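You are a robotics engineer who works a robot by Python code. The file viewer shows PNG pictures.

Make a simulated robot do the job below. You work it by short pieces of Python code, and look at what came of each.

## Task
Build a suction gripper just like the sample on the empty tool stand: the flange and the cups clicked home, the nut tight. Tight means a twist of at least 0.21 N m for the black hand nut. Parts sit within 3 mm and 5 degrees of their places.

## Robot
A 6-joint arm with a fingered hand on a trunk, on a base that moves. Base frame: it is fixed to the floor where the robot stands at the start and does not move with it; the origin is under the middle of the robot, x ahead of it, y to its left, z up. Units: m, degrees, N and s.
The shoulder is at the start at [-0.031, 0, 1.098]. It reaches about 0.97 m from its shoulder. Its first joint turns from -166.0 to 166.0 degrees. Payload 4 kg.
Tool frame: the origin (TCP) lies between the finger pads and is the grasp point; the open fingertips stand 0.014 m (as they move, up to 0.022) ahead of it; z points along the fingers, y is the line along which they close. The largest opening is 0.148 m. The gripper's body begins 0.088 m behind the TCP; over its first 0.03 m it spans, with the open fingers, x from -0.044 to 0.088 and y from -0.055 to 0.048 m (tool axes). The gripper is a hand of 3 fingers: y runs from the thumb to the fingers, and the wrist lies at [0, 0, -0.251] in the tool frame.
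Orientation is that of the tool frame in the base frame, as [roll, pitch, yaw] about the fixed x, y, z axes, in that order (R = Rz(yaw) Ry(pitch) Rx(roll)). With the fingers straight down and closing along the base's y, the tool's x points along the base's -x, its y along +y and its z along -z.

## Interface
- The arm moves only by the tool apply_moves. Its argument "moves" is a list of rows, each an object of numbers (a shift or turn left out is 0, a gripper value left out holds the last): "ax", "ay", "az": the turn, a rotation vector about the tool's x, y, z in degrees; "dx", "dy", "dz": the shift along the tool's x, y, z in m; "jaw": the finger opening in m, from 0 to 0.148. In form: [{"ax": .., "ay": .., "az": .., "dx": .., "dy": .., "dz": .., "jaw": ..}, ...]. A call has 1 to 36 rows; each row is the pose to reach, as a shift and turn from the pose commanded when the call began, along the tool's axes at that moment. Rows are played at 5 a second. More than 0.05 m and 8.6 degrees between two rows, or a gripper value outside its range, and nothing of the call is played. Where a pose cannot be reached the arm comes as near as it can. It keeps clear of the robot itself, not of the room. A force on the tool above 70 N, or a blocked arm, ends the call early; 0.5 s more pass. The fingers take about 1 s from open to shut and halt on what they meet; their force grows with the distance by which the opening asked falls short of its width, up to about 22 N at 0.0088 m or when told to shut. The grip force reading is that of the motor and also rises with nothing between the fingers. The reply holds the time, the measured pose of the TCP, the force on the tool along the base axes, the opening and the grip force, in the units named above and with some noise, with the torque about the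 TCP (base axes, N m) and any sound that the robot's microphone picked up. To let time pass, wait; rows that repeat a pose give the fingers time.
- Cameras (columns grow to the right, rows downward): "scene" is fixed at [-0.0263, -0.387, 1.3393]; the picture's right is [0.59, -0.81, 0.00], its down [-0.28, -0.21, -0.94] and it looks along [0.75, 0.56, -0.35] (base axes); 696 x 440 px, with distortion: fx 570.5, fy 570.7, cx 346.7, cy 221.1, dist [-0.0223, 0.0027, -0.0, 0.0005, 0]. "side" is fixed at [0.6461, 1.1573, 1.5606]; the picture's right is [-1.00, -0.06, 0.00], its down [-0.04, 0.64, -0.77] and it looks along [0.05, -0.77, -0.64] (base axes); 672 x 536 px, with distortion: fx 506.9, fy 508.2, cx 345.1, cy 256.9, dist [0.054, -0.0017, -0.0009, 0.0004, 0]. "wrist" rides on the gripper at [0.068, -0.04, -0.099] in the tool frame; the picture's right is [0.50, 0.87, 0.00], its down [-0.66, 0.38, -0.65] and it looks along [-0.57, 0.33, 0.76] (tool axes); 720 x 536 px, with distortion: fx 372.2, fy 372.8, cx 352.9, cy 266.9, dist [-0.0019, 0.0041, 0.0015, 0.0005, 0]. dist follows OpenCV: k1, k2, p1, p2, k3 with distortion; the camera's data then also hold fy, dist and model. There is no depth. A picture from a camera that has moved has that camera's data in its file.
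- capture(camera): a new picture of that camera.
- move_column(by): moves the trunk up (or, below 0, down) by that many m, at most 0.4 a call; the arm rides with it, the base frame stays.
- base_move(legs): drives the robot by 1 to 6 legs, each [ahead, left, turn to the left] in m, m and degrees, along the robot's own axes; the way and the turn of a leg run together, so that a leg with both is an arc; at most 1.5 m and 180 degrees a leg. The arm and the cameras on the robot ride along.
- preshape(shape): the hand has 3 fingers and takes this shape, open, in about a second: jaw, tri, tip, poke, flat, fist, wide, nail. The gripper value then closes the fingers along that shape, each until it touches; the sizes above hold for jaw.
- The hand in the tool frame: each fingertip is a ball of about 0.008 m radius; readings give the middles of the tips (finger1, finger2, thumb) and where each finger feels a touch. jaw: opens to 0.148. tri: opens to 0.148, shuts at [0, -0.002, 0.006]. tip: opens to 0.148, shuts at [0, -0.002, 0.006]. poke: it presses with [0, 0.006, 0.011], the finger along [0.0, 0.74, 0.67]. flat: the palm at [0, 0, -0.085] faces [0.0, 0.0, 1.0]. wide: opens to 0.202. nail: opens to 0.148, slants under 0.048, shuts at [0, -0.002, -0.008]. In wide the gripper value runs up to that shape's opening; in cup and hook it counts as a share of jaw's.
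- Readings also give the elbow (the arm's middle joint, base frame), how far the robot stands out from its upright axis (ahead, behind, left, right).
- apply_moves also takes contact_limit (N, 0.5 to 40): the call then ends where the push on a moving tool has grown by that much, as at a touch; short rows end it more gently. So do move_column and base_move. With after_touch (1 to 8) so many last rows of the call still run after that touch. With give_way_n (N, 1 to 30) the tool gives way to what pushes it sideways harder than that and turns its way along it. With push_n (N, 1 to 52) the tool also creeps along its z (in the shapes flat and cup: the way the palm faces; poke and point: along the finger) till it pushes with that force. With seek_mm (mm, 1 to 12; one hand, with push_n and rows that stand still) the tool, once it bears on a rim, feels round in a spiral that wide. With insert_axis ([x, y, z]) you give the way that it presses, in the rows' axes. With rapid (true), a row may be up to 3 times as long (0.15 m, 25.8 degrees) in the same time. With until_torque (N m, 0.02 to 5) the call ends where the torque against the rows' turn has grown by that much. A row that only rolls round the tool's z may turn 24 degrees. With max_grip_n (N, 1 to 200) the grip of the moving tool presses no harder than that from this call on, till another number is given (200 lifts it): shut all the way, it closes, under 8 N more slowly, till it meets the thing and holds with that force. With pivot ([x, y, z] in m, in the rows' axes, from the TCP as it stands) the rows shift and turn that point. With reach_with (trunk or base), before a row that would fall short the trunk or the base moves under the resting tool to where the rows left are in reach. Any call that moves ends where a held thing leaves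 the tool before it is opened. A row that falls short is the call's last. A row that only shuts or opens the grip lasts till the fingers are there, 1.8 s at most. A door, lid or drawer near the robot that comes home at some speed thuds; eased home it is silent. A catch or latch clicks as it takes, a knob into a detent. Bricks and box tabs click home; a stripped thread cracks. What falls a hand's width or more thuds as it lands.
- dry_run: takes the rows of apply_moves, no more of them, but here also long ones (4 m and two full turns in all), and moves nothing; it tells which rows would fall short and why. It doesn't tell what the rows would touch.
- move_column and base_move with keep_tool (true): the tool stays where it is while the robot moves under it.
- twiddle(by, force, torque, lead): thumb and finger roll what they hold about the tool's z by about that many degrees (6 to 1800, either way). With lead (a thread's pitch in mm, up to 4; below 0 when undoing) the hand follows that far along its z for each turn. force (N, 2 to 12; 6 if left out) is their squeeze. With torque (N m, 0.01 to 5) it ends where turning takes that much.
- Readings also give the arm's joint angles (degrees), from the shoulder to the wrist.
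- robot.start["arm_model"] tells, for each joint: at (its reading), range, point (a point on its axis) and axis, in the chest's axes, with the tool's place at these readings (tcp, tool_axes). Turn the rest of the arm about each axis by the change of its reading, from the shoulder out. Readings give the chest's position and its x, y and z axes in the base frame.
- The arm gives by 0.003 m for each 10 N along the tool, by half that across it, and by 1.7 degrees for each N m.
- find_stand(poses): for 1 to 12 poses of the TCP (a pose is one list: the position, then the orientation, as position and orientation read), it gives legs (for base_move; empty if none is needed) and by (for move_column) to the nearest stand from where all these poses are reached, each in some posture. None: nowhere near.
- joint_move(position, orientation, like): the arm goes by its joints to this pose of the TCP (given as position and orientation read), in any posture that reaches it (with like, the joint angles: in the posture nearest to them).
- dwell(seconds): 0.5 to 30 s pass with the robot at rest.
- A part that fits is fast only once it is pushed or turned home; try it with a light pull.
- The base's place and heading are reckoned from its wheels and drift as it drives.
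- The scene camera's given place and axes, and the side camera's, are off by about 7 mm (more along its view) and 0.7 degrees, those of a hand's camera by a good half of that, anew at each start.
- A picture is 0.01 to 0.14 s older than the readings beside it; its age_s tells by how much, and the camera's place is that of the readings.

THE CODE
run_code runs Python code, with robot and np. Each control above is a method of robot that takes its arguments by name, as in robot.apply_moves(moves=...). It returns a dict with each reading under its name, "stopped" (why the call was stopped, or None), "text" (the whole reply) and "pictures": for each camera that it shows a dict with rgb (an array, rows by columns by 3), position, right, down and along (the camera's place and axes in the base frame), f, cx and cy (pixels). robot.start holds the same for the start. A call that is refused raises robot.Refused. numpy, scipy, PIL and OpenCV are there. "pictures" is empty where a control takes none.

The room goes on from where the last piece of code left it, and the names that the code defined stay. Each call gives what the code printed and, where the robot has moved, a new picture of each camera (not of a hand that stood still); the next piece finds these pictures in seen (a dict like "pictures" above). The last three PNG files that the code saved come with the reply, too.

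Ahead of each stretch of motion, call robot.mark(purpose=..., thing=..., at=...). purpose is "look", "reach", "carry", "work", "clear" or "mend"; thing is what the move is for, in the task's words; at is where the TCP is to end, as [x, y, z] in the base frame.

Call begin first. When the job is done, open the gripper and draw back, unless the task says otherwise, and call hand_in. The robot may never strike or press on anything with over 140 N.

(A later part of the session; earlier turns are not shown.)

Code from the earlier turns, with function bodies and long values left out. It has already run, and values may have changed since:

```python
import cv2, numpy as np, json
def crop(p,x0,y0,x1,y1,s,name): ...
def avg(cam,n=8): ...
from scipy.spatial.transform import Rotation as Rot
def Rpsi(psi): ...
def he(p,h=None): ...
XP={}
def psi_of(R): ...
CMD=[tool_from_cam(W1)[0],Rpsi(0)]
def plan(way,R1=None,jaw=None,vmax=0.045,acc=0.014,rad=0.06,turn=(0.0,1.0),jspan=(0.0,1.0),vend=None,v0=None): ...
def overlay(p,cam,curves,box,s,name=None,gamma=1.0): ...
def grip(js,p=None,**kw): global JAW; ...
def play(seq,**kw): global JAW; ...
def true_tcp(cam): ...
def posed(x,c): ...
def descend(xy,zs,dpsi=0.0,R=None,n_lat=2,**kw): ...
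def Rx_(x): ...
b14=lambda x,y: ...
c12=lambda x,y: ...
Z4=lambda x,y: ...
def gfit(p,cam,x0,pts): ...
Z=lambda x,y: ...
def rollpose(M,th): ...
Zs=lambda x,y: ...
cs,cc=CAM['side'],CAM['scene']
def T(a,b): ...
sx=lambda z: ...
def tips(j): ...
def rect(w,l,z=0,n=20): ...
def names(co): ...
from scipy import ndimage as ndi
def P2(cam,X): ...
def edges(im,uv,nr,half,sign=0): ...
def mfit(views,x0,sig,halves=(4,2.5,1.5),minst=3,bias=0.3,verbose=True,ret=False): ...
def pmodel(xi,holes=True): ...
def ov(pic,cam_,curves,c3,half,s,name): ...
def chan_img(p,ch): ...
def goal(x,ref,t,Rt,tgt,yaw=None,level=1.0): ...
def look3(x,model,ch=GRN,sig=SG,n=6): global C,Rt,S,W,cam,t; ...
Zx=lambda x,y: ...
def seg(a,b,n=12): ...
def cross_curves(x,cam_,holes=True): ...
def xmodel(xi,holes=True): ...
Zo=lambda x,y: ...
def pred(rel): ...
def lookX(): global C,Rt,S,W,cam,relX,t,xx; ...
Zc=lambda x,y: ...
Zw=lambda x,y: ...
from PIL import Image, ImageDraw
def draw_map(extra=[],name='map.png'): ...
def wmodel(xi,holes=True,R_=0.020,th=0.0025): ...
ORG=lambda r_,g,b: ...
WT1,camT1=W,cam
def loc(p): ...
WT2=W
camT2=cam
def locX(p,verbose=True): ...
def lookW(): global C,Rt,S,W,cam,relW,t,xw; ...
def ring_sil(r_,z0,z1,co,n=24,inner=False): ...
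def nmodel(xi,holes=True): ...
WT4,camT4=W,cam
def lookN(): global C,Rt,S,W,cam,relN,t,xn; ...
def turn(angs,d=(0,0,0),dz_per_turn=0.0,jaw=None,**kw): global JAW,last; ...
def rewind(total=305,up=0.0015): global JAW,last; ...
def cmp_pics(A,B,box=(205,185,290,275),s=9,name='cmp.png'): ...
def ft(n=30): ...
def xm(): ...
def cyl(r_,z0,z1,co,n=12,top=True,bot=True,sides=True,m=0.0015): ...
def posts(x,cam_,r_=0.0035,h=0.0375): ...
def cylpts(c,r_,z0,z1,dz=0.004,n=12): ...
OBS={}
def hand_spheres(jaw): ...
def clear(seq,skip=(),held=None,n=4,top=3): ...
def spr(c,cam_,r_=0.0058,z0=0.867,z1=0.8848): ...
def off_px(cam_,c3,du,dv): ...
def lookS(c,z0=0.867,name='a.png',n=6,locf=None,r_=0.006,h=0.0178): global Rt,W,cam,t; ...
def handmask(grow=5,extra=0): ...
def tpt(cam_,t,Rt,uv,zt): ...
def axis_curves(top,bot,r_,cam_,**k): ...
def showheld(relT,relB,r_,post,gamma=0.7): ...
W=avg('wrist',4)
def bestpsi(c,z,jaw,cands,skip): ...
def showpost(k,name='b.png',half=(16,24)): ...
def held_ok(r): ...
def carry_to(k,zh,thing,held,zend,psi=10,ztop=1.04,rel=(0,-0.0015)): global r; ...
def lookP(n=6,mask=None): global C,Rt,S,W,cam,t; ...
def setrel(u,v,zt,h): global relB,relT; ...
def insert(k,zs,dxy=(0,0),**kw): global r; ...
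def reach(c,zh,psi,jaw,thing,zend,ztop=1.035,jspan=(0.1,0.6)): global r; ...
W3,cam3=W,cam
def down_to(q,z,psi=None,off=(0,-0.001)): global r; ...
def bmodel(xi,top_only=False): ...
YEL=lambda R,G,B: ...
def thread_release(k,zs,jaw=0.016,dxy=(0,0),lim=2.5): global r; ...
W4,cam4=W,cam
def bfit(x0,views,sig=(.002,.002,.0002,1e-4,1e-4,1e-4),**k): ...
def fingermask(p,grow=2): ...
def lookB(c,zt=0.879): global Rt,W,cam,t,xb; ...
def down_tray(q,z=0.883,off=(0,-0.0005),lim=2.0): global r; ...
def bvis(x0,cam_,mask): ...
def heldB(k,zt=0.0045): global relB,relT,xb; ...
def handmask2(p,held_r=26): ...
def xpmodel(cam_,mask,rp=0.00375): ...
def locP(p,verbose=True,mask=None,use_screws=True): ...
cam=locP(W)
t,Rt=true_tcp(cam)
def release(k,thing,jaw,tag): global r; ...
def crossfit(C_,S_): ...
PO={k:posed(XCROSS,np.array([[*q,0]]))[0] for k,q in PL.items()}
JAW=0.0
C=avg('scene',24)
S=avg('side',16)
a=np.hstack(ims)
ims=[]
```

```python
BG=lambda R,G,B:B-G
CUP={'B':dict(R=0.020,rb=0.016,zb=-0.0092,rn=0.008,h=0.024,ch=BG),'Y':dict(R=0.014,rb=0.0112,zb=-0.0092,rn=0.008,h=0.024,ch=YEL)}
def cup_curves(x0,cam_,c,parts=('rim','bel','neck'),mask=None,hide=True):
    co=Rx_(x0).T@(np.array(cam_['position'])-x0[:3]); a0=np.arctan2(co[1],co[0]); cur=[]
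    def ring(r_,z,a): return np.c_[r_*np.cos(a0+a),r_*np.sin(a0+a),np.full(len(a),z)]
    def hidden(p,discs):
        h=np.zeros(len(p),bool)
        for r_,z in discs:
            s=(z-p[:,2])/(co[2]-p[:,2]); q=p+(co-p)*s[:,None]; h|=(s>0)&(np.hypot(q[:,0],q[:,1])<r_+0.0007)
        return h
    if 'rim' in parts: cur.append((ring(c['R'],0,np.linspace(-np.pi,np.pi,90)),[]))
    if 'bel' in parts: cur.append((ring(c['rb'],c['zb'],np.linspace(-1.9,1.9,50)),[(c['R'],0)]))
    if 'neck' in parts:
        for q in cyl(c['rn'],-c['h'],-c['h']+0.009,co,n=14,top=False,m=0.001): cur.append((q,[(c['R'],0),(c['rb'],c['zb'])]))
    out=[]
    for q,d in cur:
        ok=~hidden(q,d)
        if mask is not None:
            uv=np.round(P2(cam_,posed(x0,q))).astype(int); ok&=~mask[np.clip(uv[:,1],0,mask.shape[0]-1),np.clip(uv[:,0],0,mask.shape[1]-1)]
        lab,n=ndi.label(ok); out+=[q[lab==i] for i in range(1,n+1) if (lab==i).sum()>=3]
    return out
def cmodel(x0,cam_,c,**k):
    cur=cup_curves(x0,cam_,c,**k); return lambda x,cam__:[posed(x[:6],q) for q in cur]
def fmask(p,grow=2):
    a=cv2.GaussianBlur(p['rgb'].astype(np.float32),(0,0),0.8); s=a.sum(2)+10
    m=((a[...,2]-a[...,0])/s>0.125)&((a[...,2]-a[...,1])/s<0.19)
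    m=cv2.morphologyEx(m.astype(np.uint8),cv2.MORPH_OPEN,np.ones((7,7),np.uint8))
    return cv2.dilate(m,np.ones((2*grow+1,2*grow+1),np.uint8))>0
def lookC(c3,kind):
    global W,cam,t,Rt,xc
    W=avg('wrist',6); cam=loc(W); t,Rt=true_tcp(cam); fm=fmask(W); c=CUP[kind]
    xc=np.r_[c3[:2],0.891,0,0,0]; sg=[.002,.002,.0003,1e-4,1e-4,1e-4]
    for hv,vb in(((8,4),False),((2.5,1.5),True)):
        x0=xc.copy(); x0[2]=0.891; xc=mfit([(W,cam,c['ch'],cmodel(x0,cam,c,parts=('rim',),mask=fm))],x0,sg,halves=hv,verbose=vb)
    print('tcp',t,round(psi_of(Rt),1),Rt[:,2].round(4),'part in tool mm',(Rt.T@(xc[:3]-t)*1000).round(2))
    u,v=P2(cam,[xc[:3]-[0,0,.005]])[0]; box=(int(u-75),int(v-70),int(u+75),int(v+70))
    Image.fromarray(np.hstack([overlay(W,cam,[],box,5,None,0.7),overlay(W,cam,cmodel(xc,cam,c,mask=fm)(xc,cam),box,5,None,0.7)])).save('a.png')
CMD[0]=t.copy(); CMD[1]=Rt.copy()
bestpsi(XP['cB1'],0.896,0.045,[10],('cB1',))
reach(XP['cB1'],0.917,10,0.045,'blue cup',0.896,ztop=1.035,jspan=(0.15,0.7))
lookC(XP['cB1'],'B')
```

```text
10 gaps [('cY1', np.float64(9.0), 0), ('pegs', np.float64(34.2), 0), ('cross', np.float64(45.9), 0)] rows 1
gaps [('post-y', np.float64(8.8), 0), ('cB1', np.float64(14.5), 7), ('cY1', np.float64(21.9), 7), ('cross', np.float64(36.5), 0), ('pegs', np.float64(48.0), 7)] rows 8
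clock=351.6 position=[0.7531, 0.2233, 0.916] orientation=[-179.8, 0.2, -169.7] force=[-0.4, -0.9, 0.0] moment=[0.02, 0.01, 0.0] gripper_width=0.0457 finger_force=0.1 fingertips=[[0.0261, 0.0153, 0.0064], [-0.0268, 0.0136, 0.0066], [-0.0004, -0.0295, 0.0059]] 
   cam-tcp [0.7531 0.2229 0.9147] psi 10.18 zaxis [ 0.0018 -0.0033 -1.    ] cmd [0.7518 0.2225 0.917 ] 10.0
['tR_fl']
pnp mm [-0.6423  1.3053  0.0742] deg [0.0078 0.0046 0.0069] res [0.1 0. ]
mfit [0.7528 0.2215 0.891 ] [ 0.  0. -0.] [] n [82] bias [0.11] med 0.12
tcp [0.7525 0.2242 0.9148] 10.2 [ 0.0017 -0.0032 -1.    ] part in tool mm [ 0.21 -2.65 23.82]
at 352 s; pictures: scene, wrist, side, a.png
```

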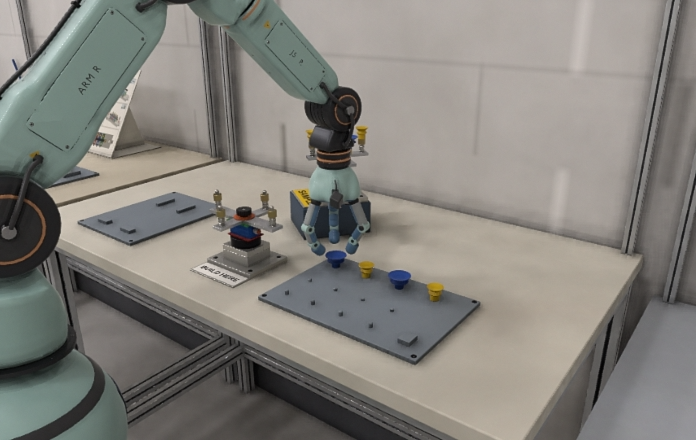

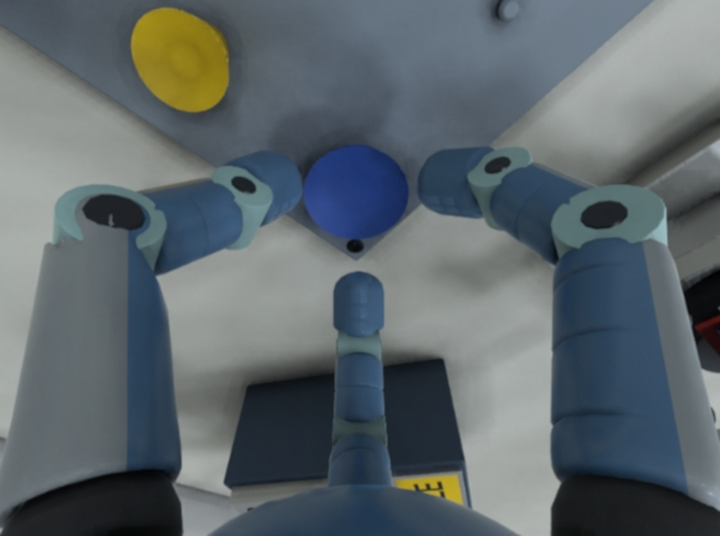

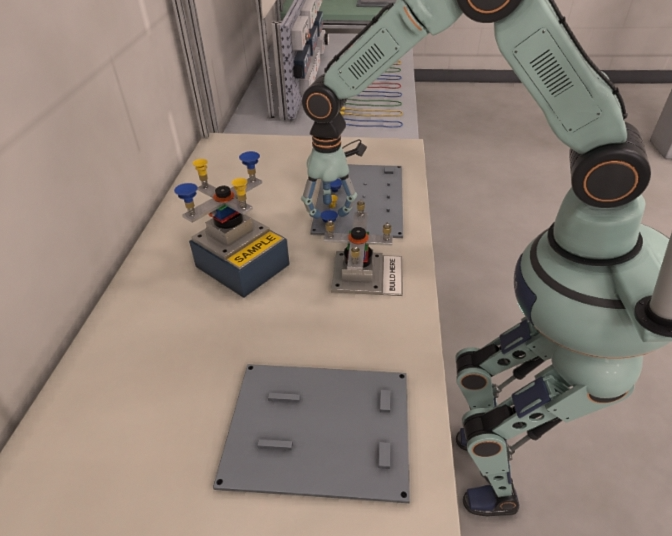

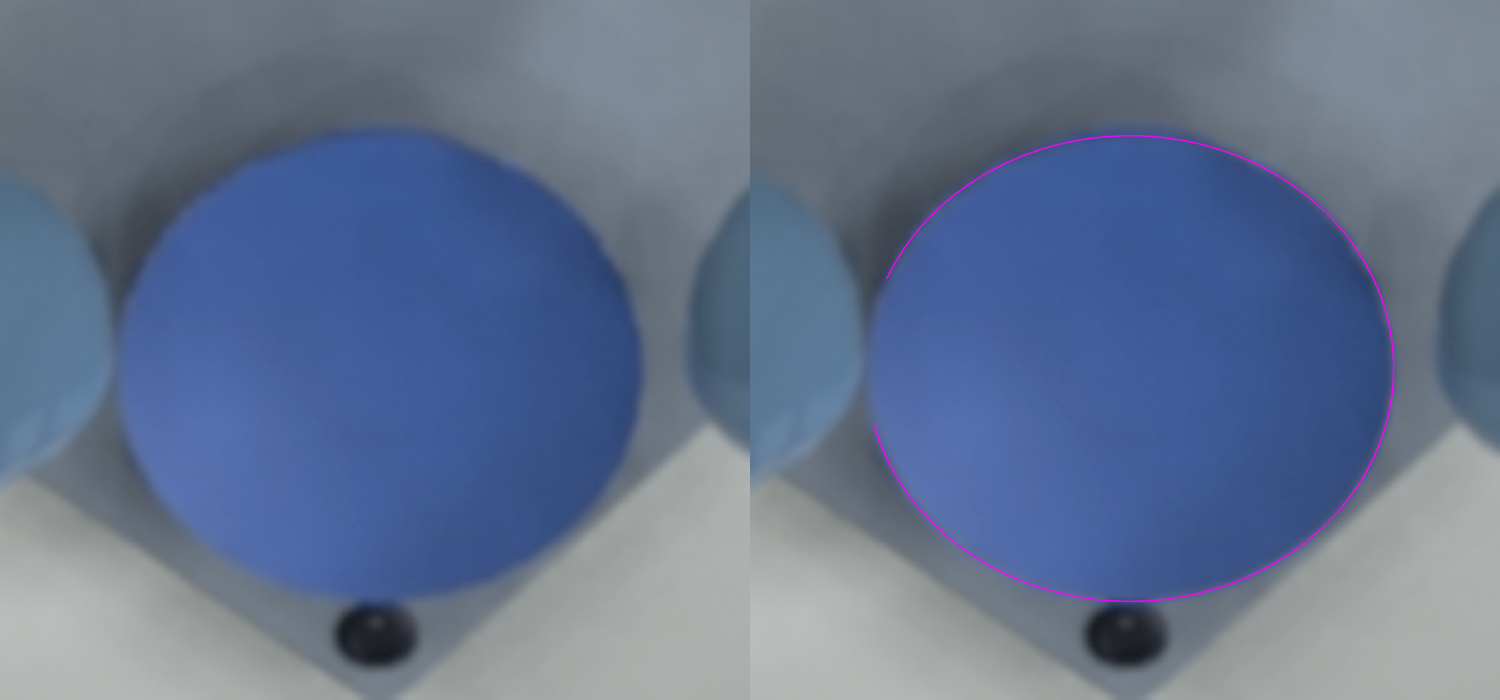

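```python
down_to(xc,0.8957,off=(0,-0.0005))
lookC(xc,'B')
```

```text
clock=352.8 position=[0.7539, 0.2201, 0.8967] orientation=[179.7, 0.0, -169.7] force=[0.7, 0.7, -0.1] moment=[0.0, -0.03, -0.02] gripper_width=0.0458 finger_force=0.0 fingertips=[[0.0263, 0.0146, 0.0057], [-0.0268, 0.0136, 0.0066], [-0.0004, -0.0295, 0.0059]] 
   cam-tcp [0.7531 0.2203 0.894 ] psi 10.1 zaxis [-0.0034  0.0038 -1.    ] cmd [0.7527 0.222  0.8957] 10.18
mfit [0.7517 0.219  0.8907] [-0. -0. -0.] [] n [82] bias [-0.44] med 0.19
tcp [0.7531 0.2203 0.894 ] 10.1 [-0.0034  0.0038 -1.    ] part in tool mm [ 1.56 -1.02  3.31]
at 353 s; pictures: scene, wrist, side, a.png
```

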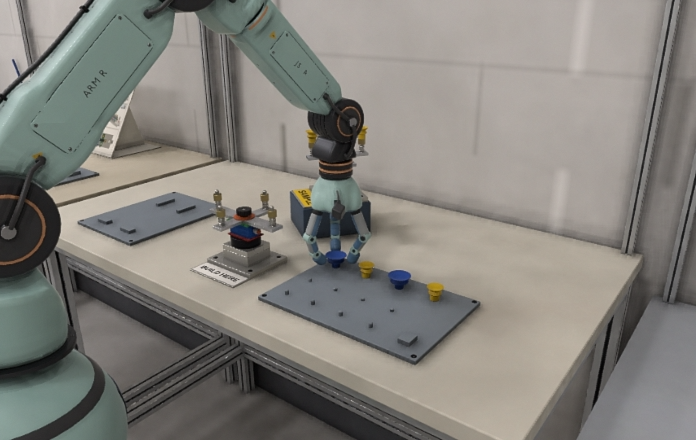

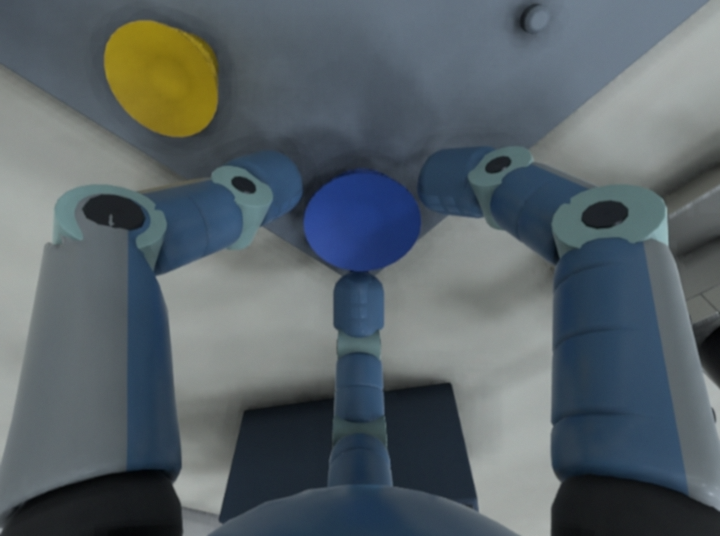

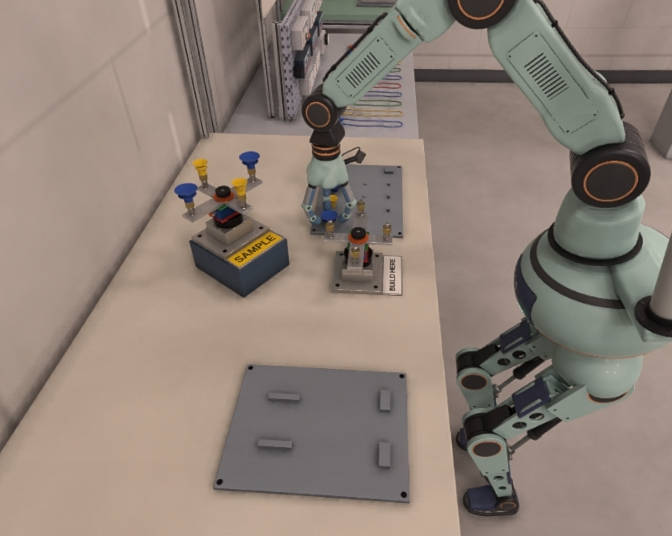

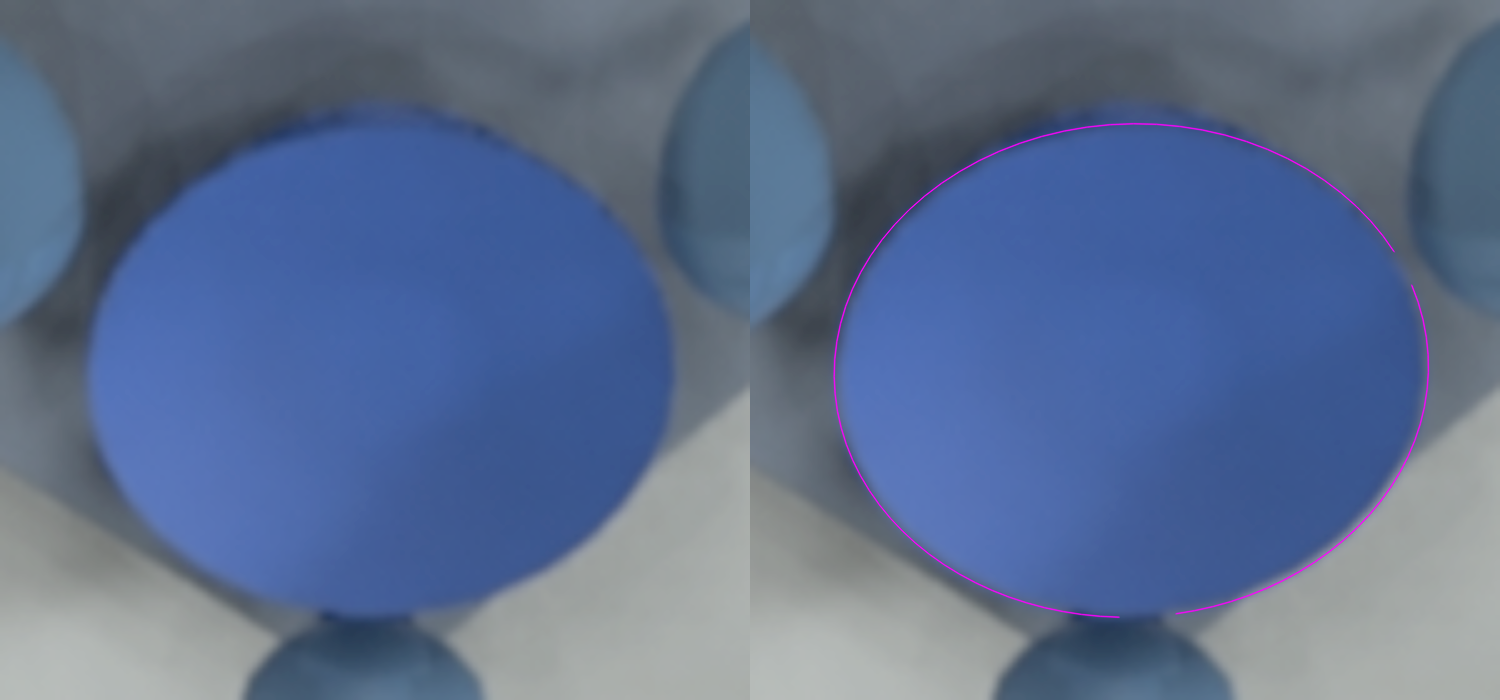

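```python
def rimmodel(x0,cam_,c,mask,cut=0.75):
    co=Rx_(x0).T@(np.array(cam_['position'])-x0[:3]); a0=np.arctan2(co[1],co[0]); a=a0+np.linspace(cut,2*np.pi-cut,100)
    q=np.c_[c['R']*np.cos(a),c['R']*np.sin(a),np.zeros(len(a))]; ok=np.ones(len(q),bool)
    if mask is not None:
        uv=np.round(P2(cam_,posed(x0,q))).astype(int); ok=~mask[uv[:,1],uv[:,0]]
    lab,n=ndi.label(ok); cur=[q[lab==i] for i in range(1,n+1) if (lab==i).sum()>=3]
    return lambda x,cam__:[posed(x[:6],q_) for q_ in cur]
c=CUP['B']; fm=fmask(W)
x1=mfit([(W,cam,c['ch'],rimmodel(xc,cam,c,fm))],xc,[.003,.003,.003,1e-4,1e-4,1e-4],halves=(2.5,1.5),bias=0.01)
print('in tool',(Rt.T@(x1[:3]-t)*1000).round(2))
C=avg('scene',12)
x2=mfit([(C,cc,c['ch'],cmodel(np.r_[0.7528,0.2215,0.891,0,0,0],cc,c))],np.r_[0.7528,0.2215,0.891,0,0,0],[.001,.001,.001,1e-4,1e-4,1e-4],halves=(2,1.5))
ov(C,cc,cmodel(x2,cc,c)(x2,cc),x2[:3]-[0,0,.005],24,20,'c.png')
```

```text
mfit [0.7523 0.2195 0.8896] [-0. -0. -0.] [] n [93] bias [0.] med 0.13
in tool [ 0.91 -0.62  4.37]
mfit [0.7528 0.2218 0.8911] [-0.  0. -0.] [] n [122] bias [-0.2] med 0.12
at 353 s; pictures: c.png
```

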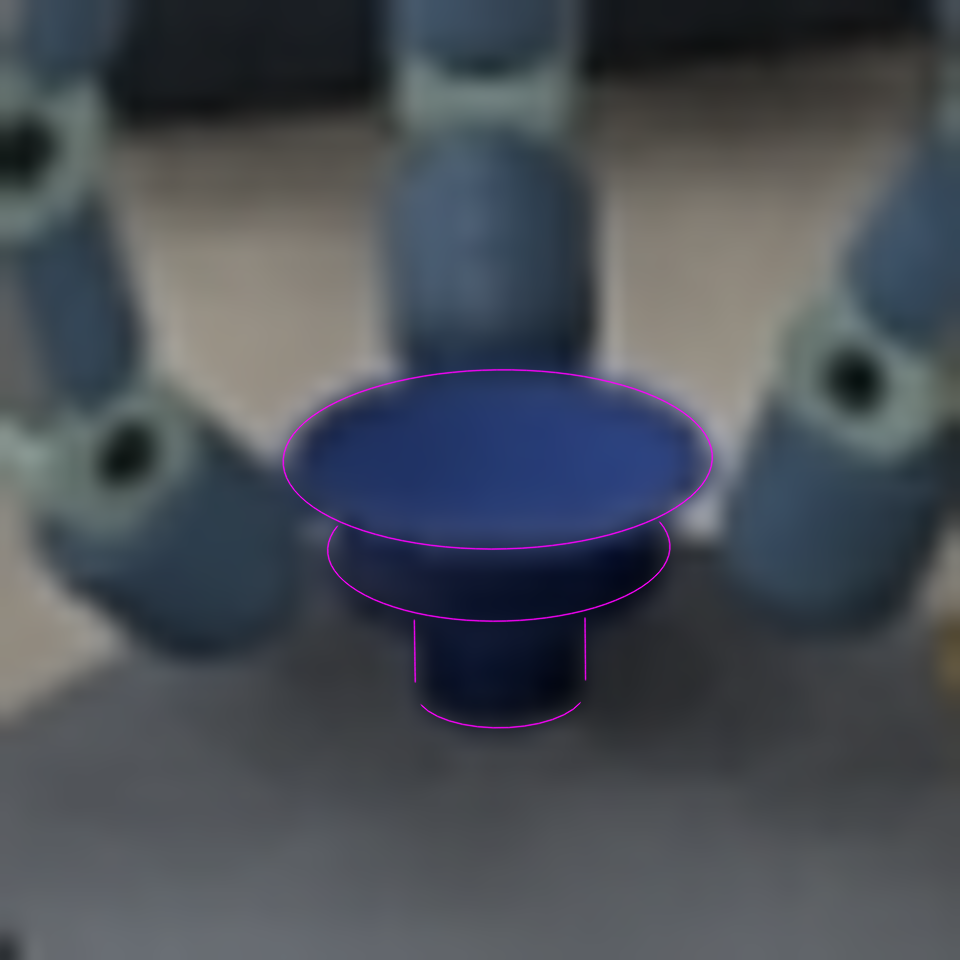

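```python
t=np.array([0.7528,0.2216,0.891])-(x1[:3]-t); CMD[0]=t.copy(); CMD[1]=Rt.copy()
r=grip([0.030,0.0],max_grip_n=5)
W=avg('wrist',6); cam=he(W); t_,Rt=true_tcp(cam); fm=fmask(W)
x0=np.r_[t_+Rt@np.array([0,-0.0005,0.0044]),0,0,0]
x1=mfit([(W,cam,c['ch'],rimmodel(x0,cam,c,fm))],x0,[.003,.003,.003,1e-4,.03,.03],halves=(5,2.5,1.5),bias=0.01)
print('in tool',(Rt.T@(x1[:3]-t_)*1000).round(2))
C=avg('scene',12); ov(C,cc,cmodel(x2,cc,c)(x2,cc),x2[:3]-[0,0,.005],24,20,'c.png')
overlay(W,cam,cmodel(x1,cam,c,mask=fm)(x1,cam),(285,150,435,290),6,'a.png',0.7)
```

```text
clock=353.7 position=[0.7539, 0.22, 0.8968] orientation=[179.8, 0.0, -169.7] force=[0.1, 0.4, 0.0] moment=[0.05, -0.01, 0.01] gripper_width=0.0366 finger_force=4.8 fingertips=[[0.023, 0.013, 0.0053], [-0.0224, 0.0134, 0.0062], [0.0002, -0.0247, 0.0063]] 
   > mean force: [-0.3, -0.03, -0.04]
   > touch: [[0.0168, 0.0108, 0.0032], [-0.0167, 0.0108, 0.0046], [0.0, -0.0197, 0.0049]]
   cam-tcp [0.753  0.2203 0.894 ] psi 10.1 zaxis [-0.003   0.0038 -1.    ] cmd [0.7536 0.2224 0.8954] 10.1
mfit [0.7531 0.22   0.8906] [ 0.   -1.25  1.89] [] n [57] bias [-0.] med 0.09
in tool [-0.03 -0.32  3.4 ]
at 354 s; pictures: scene, wrist, side, c.png, a.png
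```

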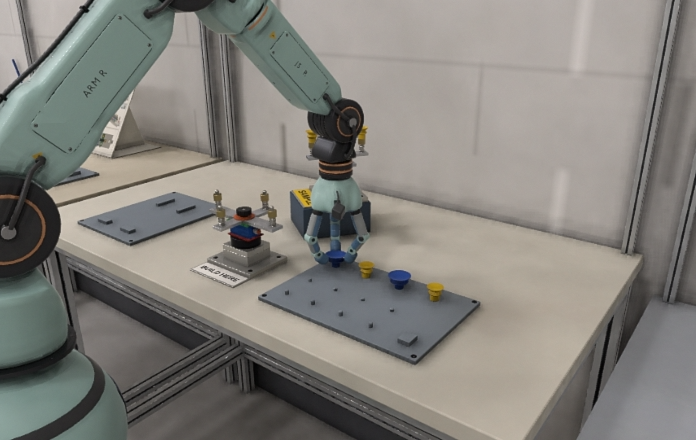

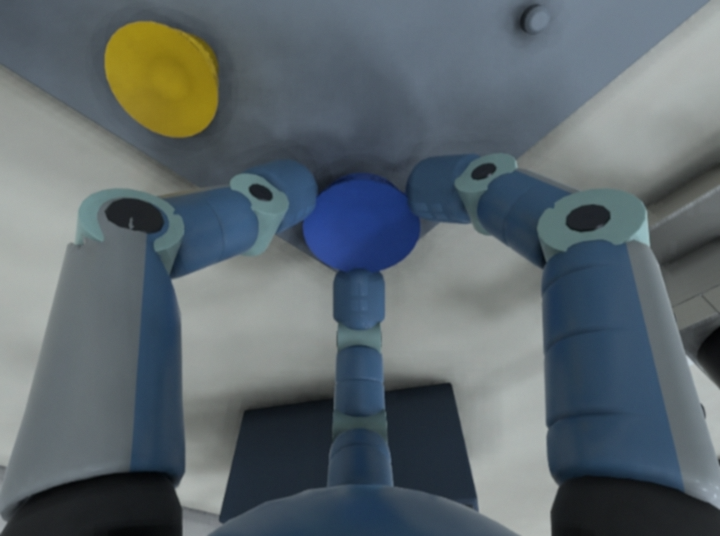

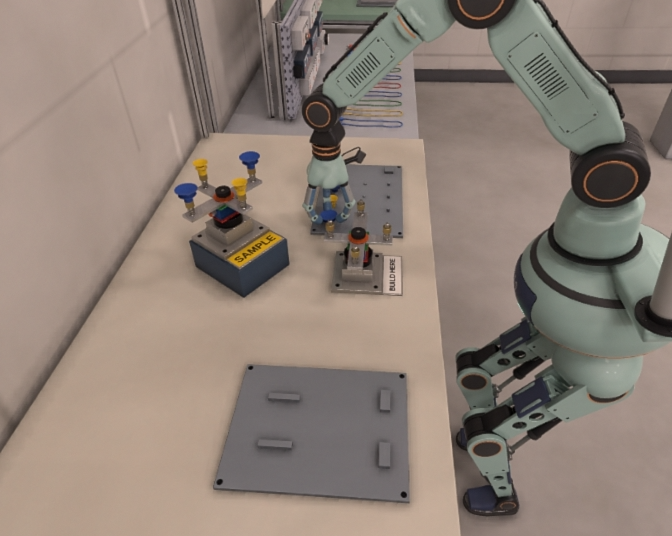

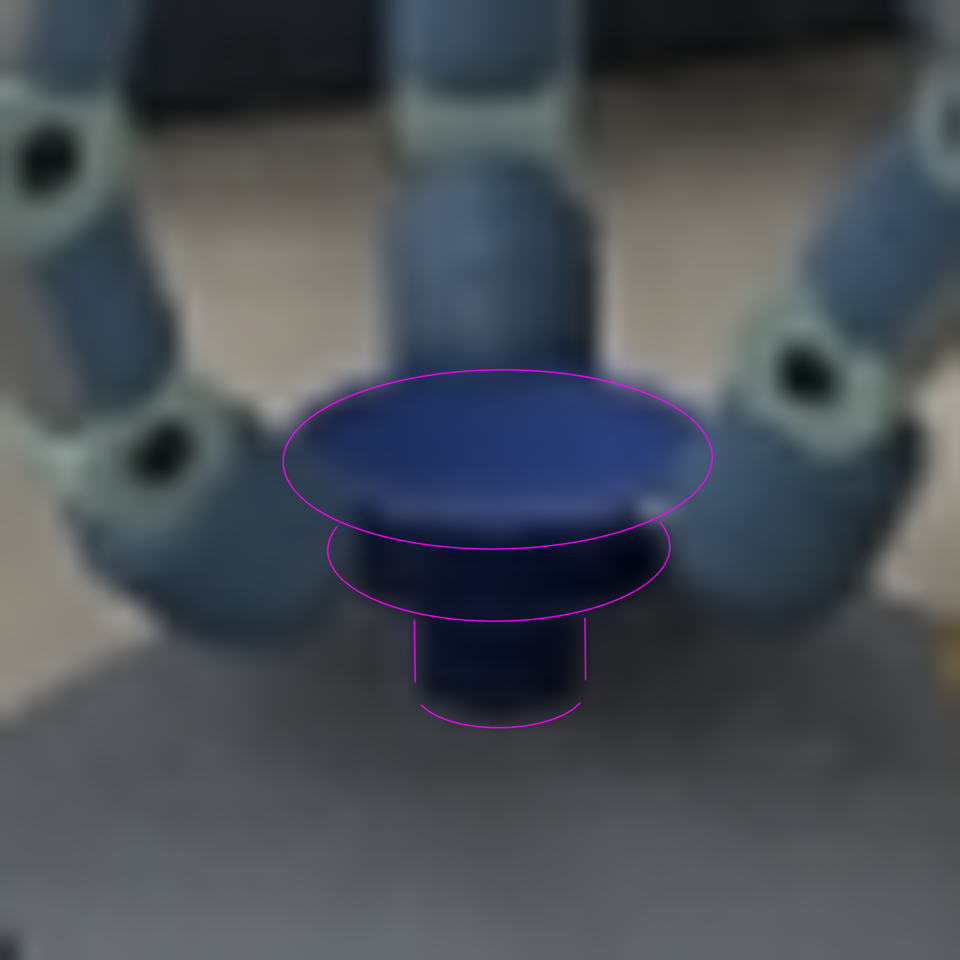

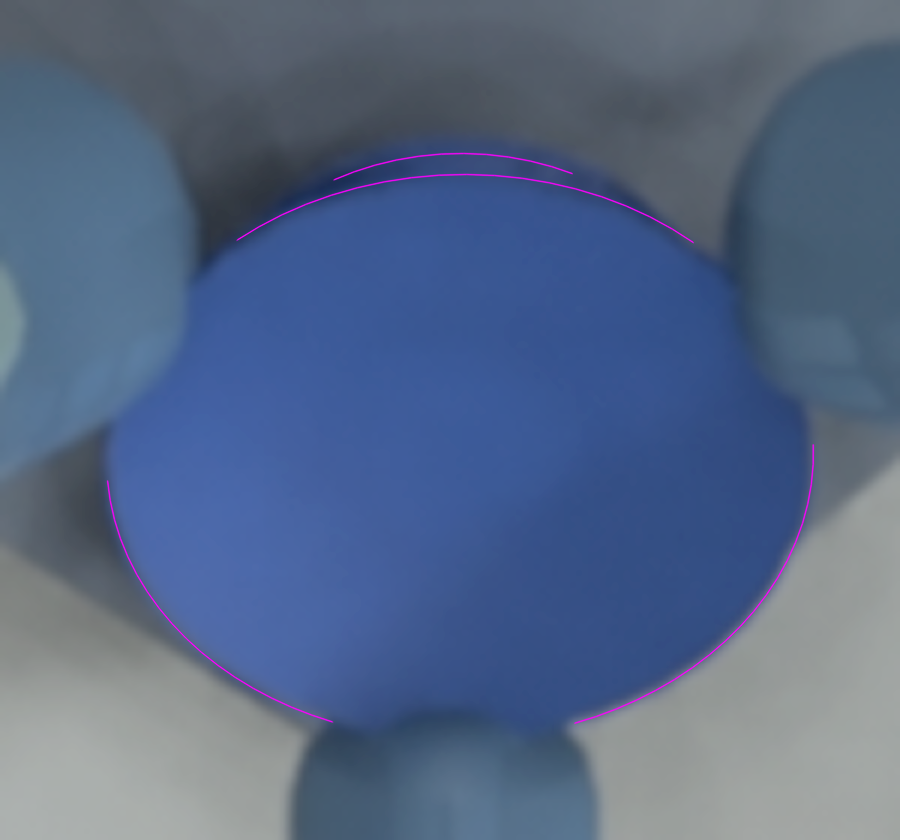

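```python
relC=(Rt.T@(x1[:3]-t_),Rt.T@Rx_(x1)); del OBS['cB1']
def carry_cup(k,thing,zb=1.0005,psi=10,ztop=1.05):
    """level the cup on the way and hover with its neck's bottom at zb"""
    global r
    R_=Rpsi(psi); zc=R_@relC[1][:,2]; ax=np.cross(zc,[0,0,1]); R_=Rot.from_rotvec(ax).as_matrix()@R_
    nb=relC[0]+relC[1]@np.array([0,0,-0.024]); tg=np.r_[PO[k][:2],zb]-R_@nb
    seq=plan([[*CMD[0][:2],ztop-0.005],[*tg[:2],ztop],tg],R_,None,rad=0.07,turn=(0.15,0.85))
    sv=JAW; globals()['JAW']=0.037 if 'blue' in thing else 0.025
    clear(seq,held=(0.008,0.028),top=4); globals()['JAW']=sv
    robot.mark(purpose='carry',thing=thing,at=[*tg[:2],1.011]); r=play(seq)
def lookCP(k,kind,fixed=True):
    global W,C,S,cam,t,Rt,xc,relC
    c=CUP[kind]; W=avg('wrist',6); C=avg('scene',14); S=avg('side',14)
    m=handmask2(W,held_r=1).astype(np.uint8); cv2.ellipse(m,(361,224),(66,58) if kind=='B' else (48,50),0,0,360,1,-1)
    for poly in([(0,536),(0,480),(72,240),(78,188),(180,190),(225,170),(290,172),(290,260),(190,290),(190,536)],[(450,150),(520,150),(570,185),(655,190),(660,250),(720,480),(720,536),(540,536),(530,280),(450,230)]): cv2.fillPoly(m,[np.array(poly,np.int32)],1)
    cam=locP(W,mask=m>0); t,Rt=true_tcp(cam); print('tcp',t,round(psi_of(Rt),1),Rt[:,2].round(4))
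    overlay(W,cam,cam['cur'],(60,0,660,330),2,'o.png')
    x0=pred(relC); fm=fmask(W)
    xw=mfit([(W,cam,c['ch'],rimmodel(x0,cam,c,fm))],x0,[.003,.003,.003,1e-4,.03,.03],halves=(4,2.5,1.5),bias=0.01)
    xc=xw
    if fixed:
        vs=[(W,cam,c['ch'],rimmodel(xw,cam,c,fm))]
        for P_,c_ in((C,cc),(S,cs)):
            mm=cmodel(xw,c_,c,parts=('neck',))
            if len(mm(xw,c_)): vs.append((P_,c_,c['ch'],mm))
        xf=mfit(vs,xw,[.001,.001,.001,1e-4,.03,.03],halves=(2,1.5),bias=0.1); print('   with fixed cams: neck off',((posed(xf,np.array([[0,0,-.024]]))[0]-PO[k])*1000).round(2))
    relC=(Rt.T@(xc[:3]-t),Rt.T@Rx_(xc)); nb=posed(xc,np.array([[0,0,-.024]]))[0]
    print('rel',(relC[0]*1000).round(2),'rim off',((xc[:3]-PO[k])*1000).round(2),'neck off',((nb-PO[k])*1000).round(2),'axis',Rx_(xc)[:,2].round(3))
    b=PO[k]; pcs=lambda c_:[q+b for q in cyl(.0037,.029,.0368,np.array(c_['position'])-b,m=0,bot=False)+cyl(.008,.0175,.0295,np.array(c_['position'])-b,m=0)]
    box=(285,135,435,285)
    Image.fromarray(np.hstack([overlay(W,cam,[],box,5,None,0.7),overlay(W,cam,cmodel(xc,cam,c,mask=fm)(xc,cam)+pcs(cam),box,5,None,0.7)])).save('a.png')
    ims=[]
    for P_,c_ in((C,cc),(S,cs)):
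        u,v=P2(c_,[nb])[0]; box=(int(u-17),int(v-22),int(u+17),int(v+18))
        ims+=[np.hstack([overlay(P_,c_,[],box,17,None,0.8),overlay(P_,c_,cmodel(xc,c_,c)(xc,c_)+pcs(c_),box,17,None,0.8)])]
    Image.fromarray(np.vstack(ims)).save('b.png')
carry_cup('+y','blue cup')
lookCP('+y','B')
```

```text
gaps [('post+y', np.float64(5.3), 11), ('cY1', np.float64(14.1), 0), ('post+x', np.float64(32.7), 7), ('pegs', np.float64(39.5), 0)] rows 12
clock=356.5 position=[0.6792, 0.4558, 1.0285] orientation=[178.9, 2.1, -169.8] force=[0.0, 0.1, -0.5] moment=[-0.01, 0.0, -0.03] gripper_width=0.0363 finger_force=5.3 fingertips=[[0.023, 0.013, 0.0053], [-0.0224, 0.0134, 0.0062], [-0.0002, -0.0243, 0.005]] 
   > touch: [[0.0168, 0.0107, 0.0029], [-0.0174, 0.0112, 0.0052], [0.0003, -0.018, 0.0041]]
   cam-tcp [0.6785 0.4555 1.0282] psi 10.24 zaxis [ 0.0305  0.0238 -0.9993] cmd [0.681  0.4573 1.0279] 10.02
['tL_nr', 'tL_fr', 'sa_nr']
pnp mm [-1.1066  0.3293  0.8067] deg [ 0.0185  0.039  -0.024 ] res [ 0.2  0.4 -0.1 -0.4 -0.1 -0. ]
mfit [0.6794 0.3816 0.9534] [-1.38  0.04  0.13] [] n [143] bias [0.23] med 0.25
locP shift mm [-0.17  0.5  -0.11]
tcp [0.6773 0.4563 1.0289] 10.1 [ 0.0311  0.0244 -0.9992]
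mfit [0.6785 0.4572 1.0246] [-0.07 -0.83  1.5 ] [] n [58] bias [-0.] med 0.06
mfit [0.6781 0.4568 1.0254] [-0.07 -1.1   2.2 ] [] n [61, 42, 22] bias [-0.14 -0.21 -0.08] med 0.21
   with fixed cams: neck off [-4.07 -0.75 48.06]
rel [-1.17  0.6   4.34] rim off [-2.76  0.11 71.25] neck off [-3.39 -0.24 47.26] axis [0.026 0.014 1.   ]
at 357 s; pictures: scene, wrist, side, o.png, a.png, b.png
```

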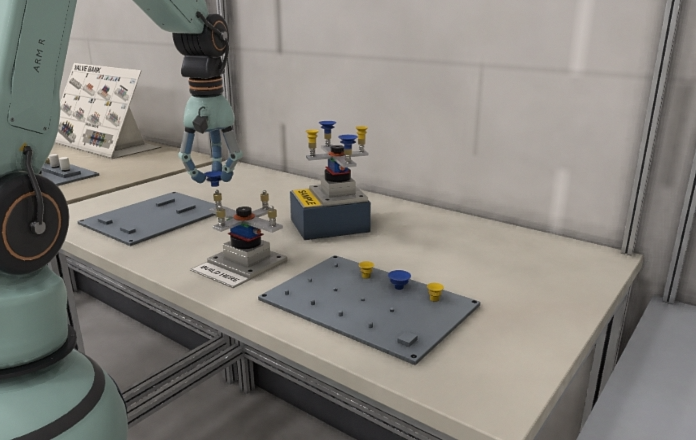

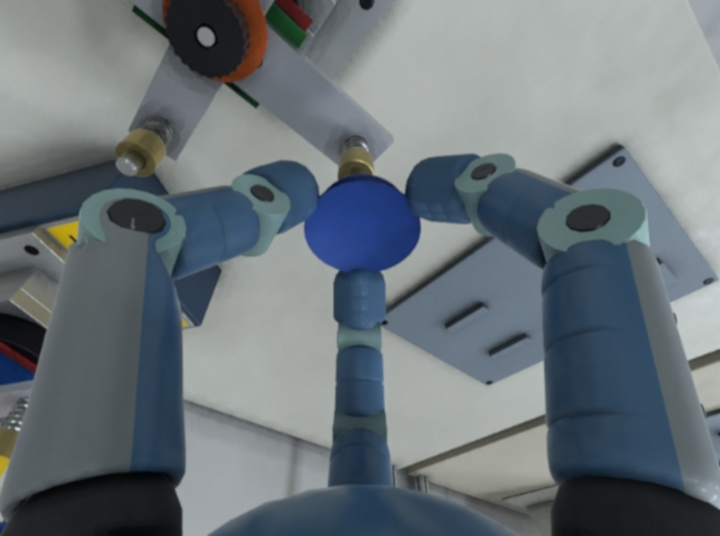

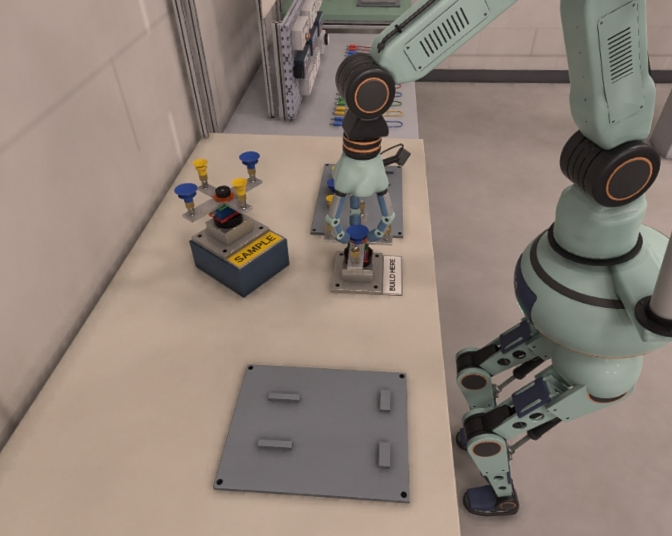

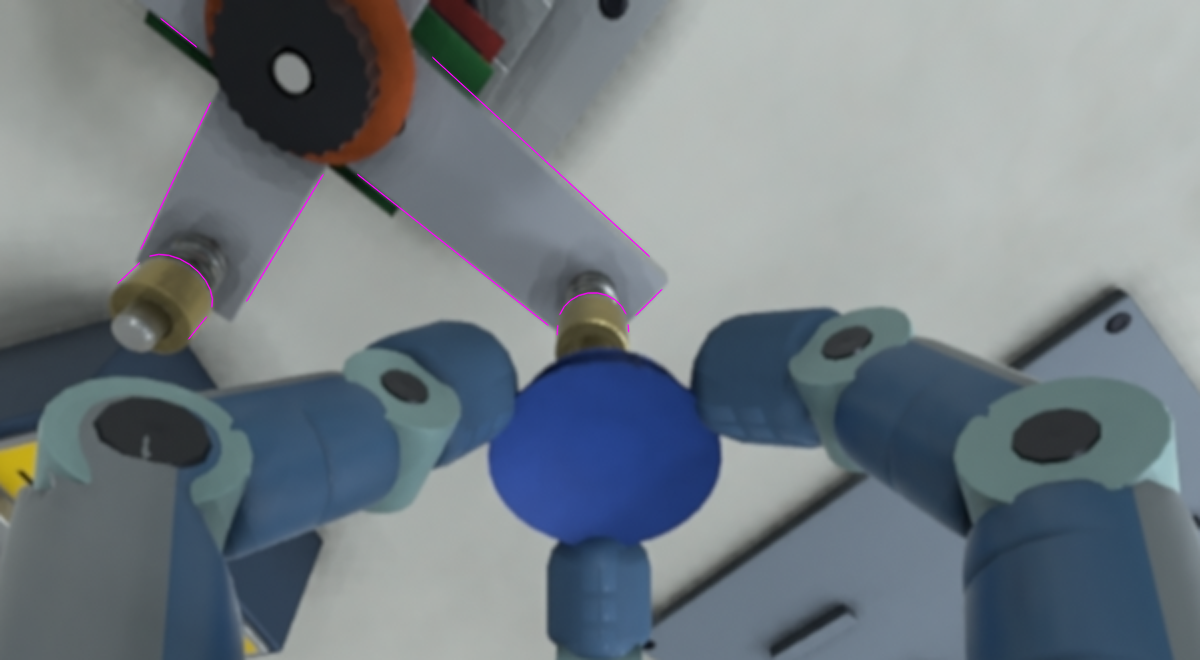

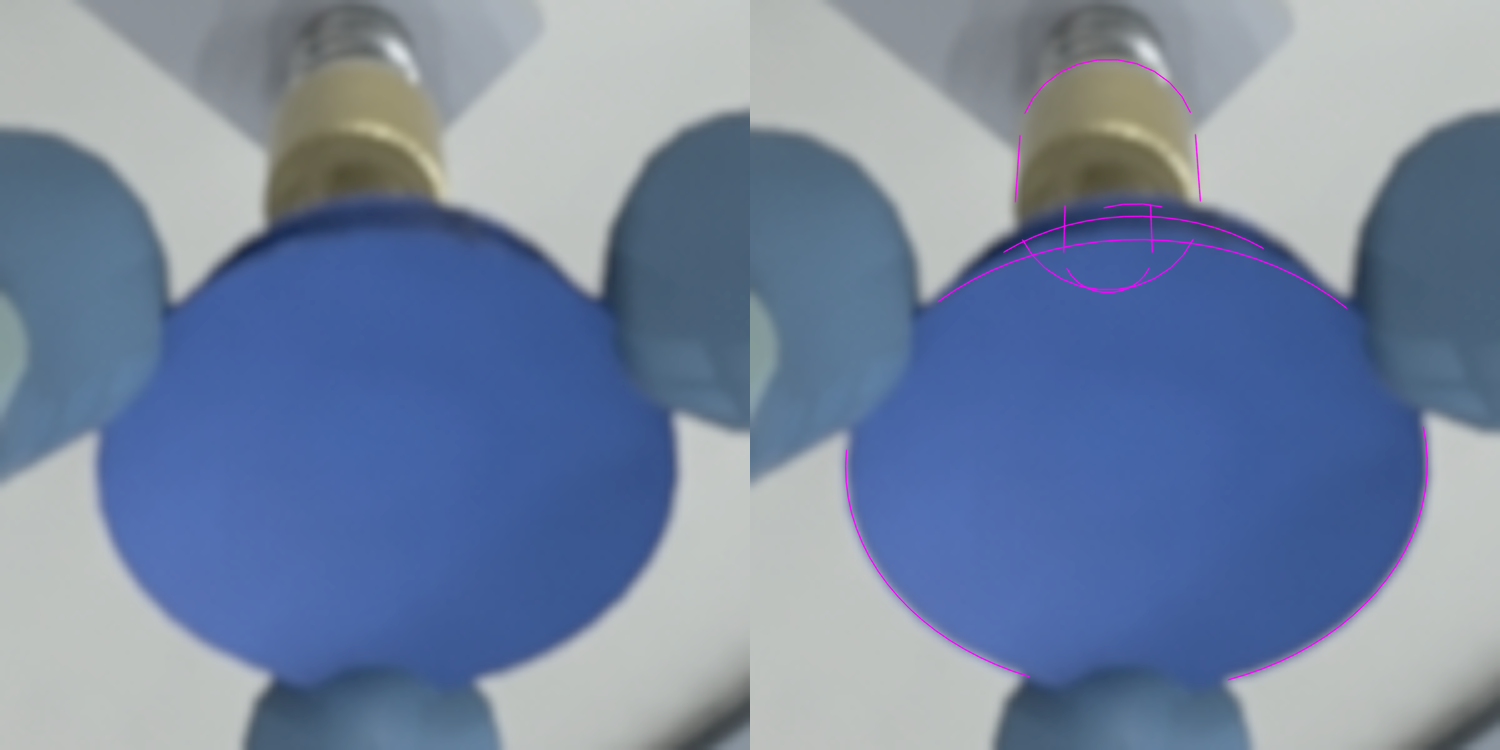

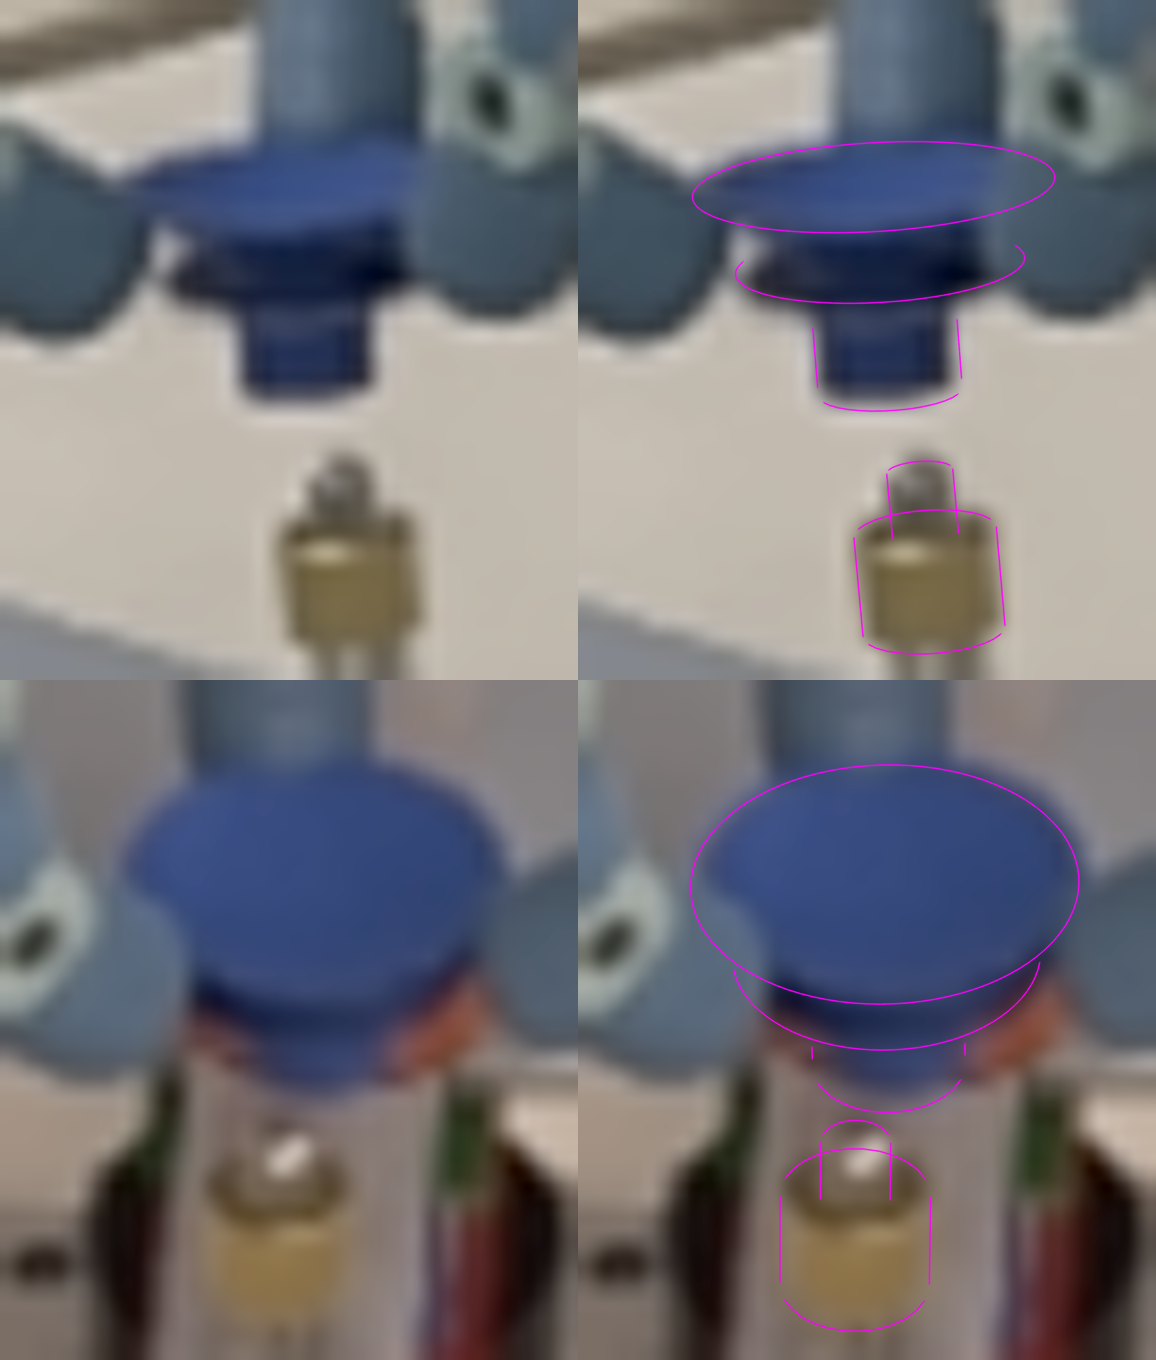

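```python
def calib_cup(kind,views):
    c=dict(CUP[kind]); out=[]
    for p_,c_,k in views:
        x0=np.r_[XP[k][:2],0.891,0,0,0]; fm=fmask(p_,3)
        x=mfit([(p_,c_,c['ch'],rimmodel(x0,c_,c,fm,cut=1.3))],x0,[.002,.002,.0005,1e-4,1e-4,1e-4],halves=(5,2.5,1.5),bias=0.1,verbose=False)
        out.append(x)
    def mk(x,c_,fm):
        cur=cup_curves(x,c_,c,parts=('bel',),mask=fm)
        return lambda z,cam__:[posed(x,q*np.array([z[6]/c['rb'],z[6]/c['rb'],0])+[0,0,z[7]]) for q in cur]
    for it in range(2):
        z=mfit([(p_,c_,c['ch'],mk(x,c_,fmask(p_,3))) for x,(p_,c_,k) in zip(out,views)],np.r_[np.zeros(6),c['rb'],c['zb']],[1e-4]*6+[.002,.002],halves=(3,2,1.5),bias=0.05)
        c['rb'],c['zb']=z[6:8]
    ims=[]
    for x,(p_,c_,k) in zip(out,views):
        u,v=P2(c_,[x[:3]-[0,0,.008]])[0]; ims.append(overlay(p_,c_,cmodel(x,c_,c)(x,c_),(int(u-55),int(v-55),int(u+55),int(v+55)),4,None,0.6))
    return c,np.hstack(ims)
cB,iB=calib_cup('B',[(W4,cam4,'cB2'),(WT4,camT4,'cB1'),(WT4,camT4,'cB2'),(W3,cam3,'cB1')])
cY,iY=calib_cup('Y',[(WT2,camT2,'cY2'),(WT1,camT1,'cY2'),(W3,cam3,'cY2'),(W3,cam3,'cY1')])
Image.fromarray(np.vstack([iB,iY])).save('a.png'); print(cB,cY)
```

```text
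mfit [0. 0. 0.] [0. 0. 0.] [ 0.0158 -0.0116] n [40, 40, 32, 33] bias [ 0.01  0.02 -0.01 -0.02] med 0.2
mfit [0. 0. 0.] [0. 0. 0.] [ 0.0158 -0.0115] n [44, 44, 36, 39] bias [ 0.01  0.02 -0.01 -0.02] med 0.2
mfit [0. 0. 0.] [0. 0. 0.] [ 0.0112 -0.0112] n [41, 40, 21, 11] bias [ 0.   -0.03  0.01  0.01] med 0.15
mfit [0. 0. 0.] [0. 0. 0.] [ 0.0112 -0.0112] n [43, 40, 24, 14] bias [-0.   -0.03  0.01  0.01] med 0.16
{'R': 0.02, 'rb': np.float64(0.01583180635158292), 'zb': np.float64(-0.011506620845517958), 'rn': 0.008, 'h': 0.024, 'ch': <function <lambda> at 0x7f1477d14cc0>} {'R': 0.014, 'rb': np.float64(0.011212706227943518), 'zb': np.float64(-0.01117048504627524), 'rn': 0.008, 'h': 0.024, 'ch': <function <lambda> at 0x7f1477b536a0>}
at 357 s; pictures: a.png
```

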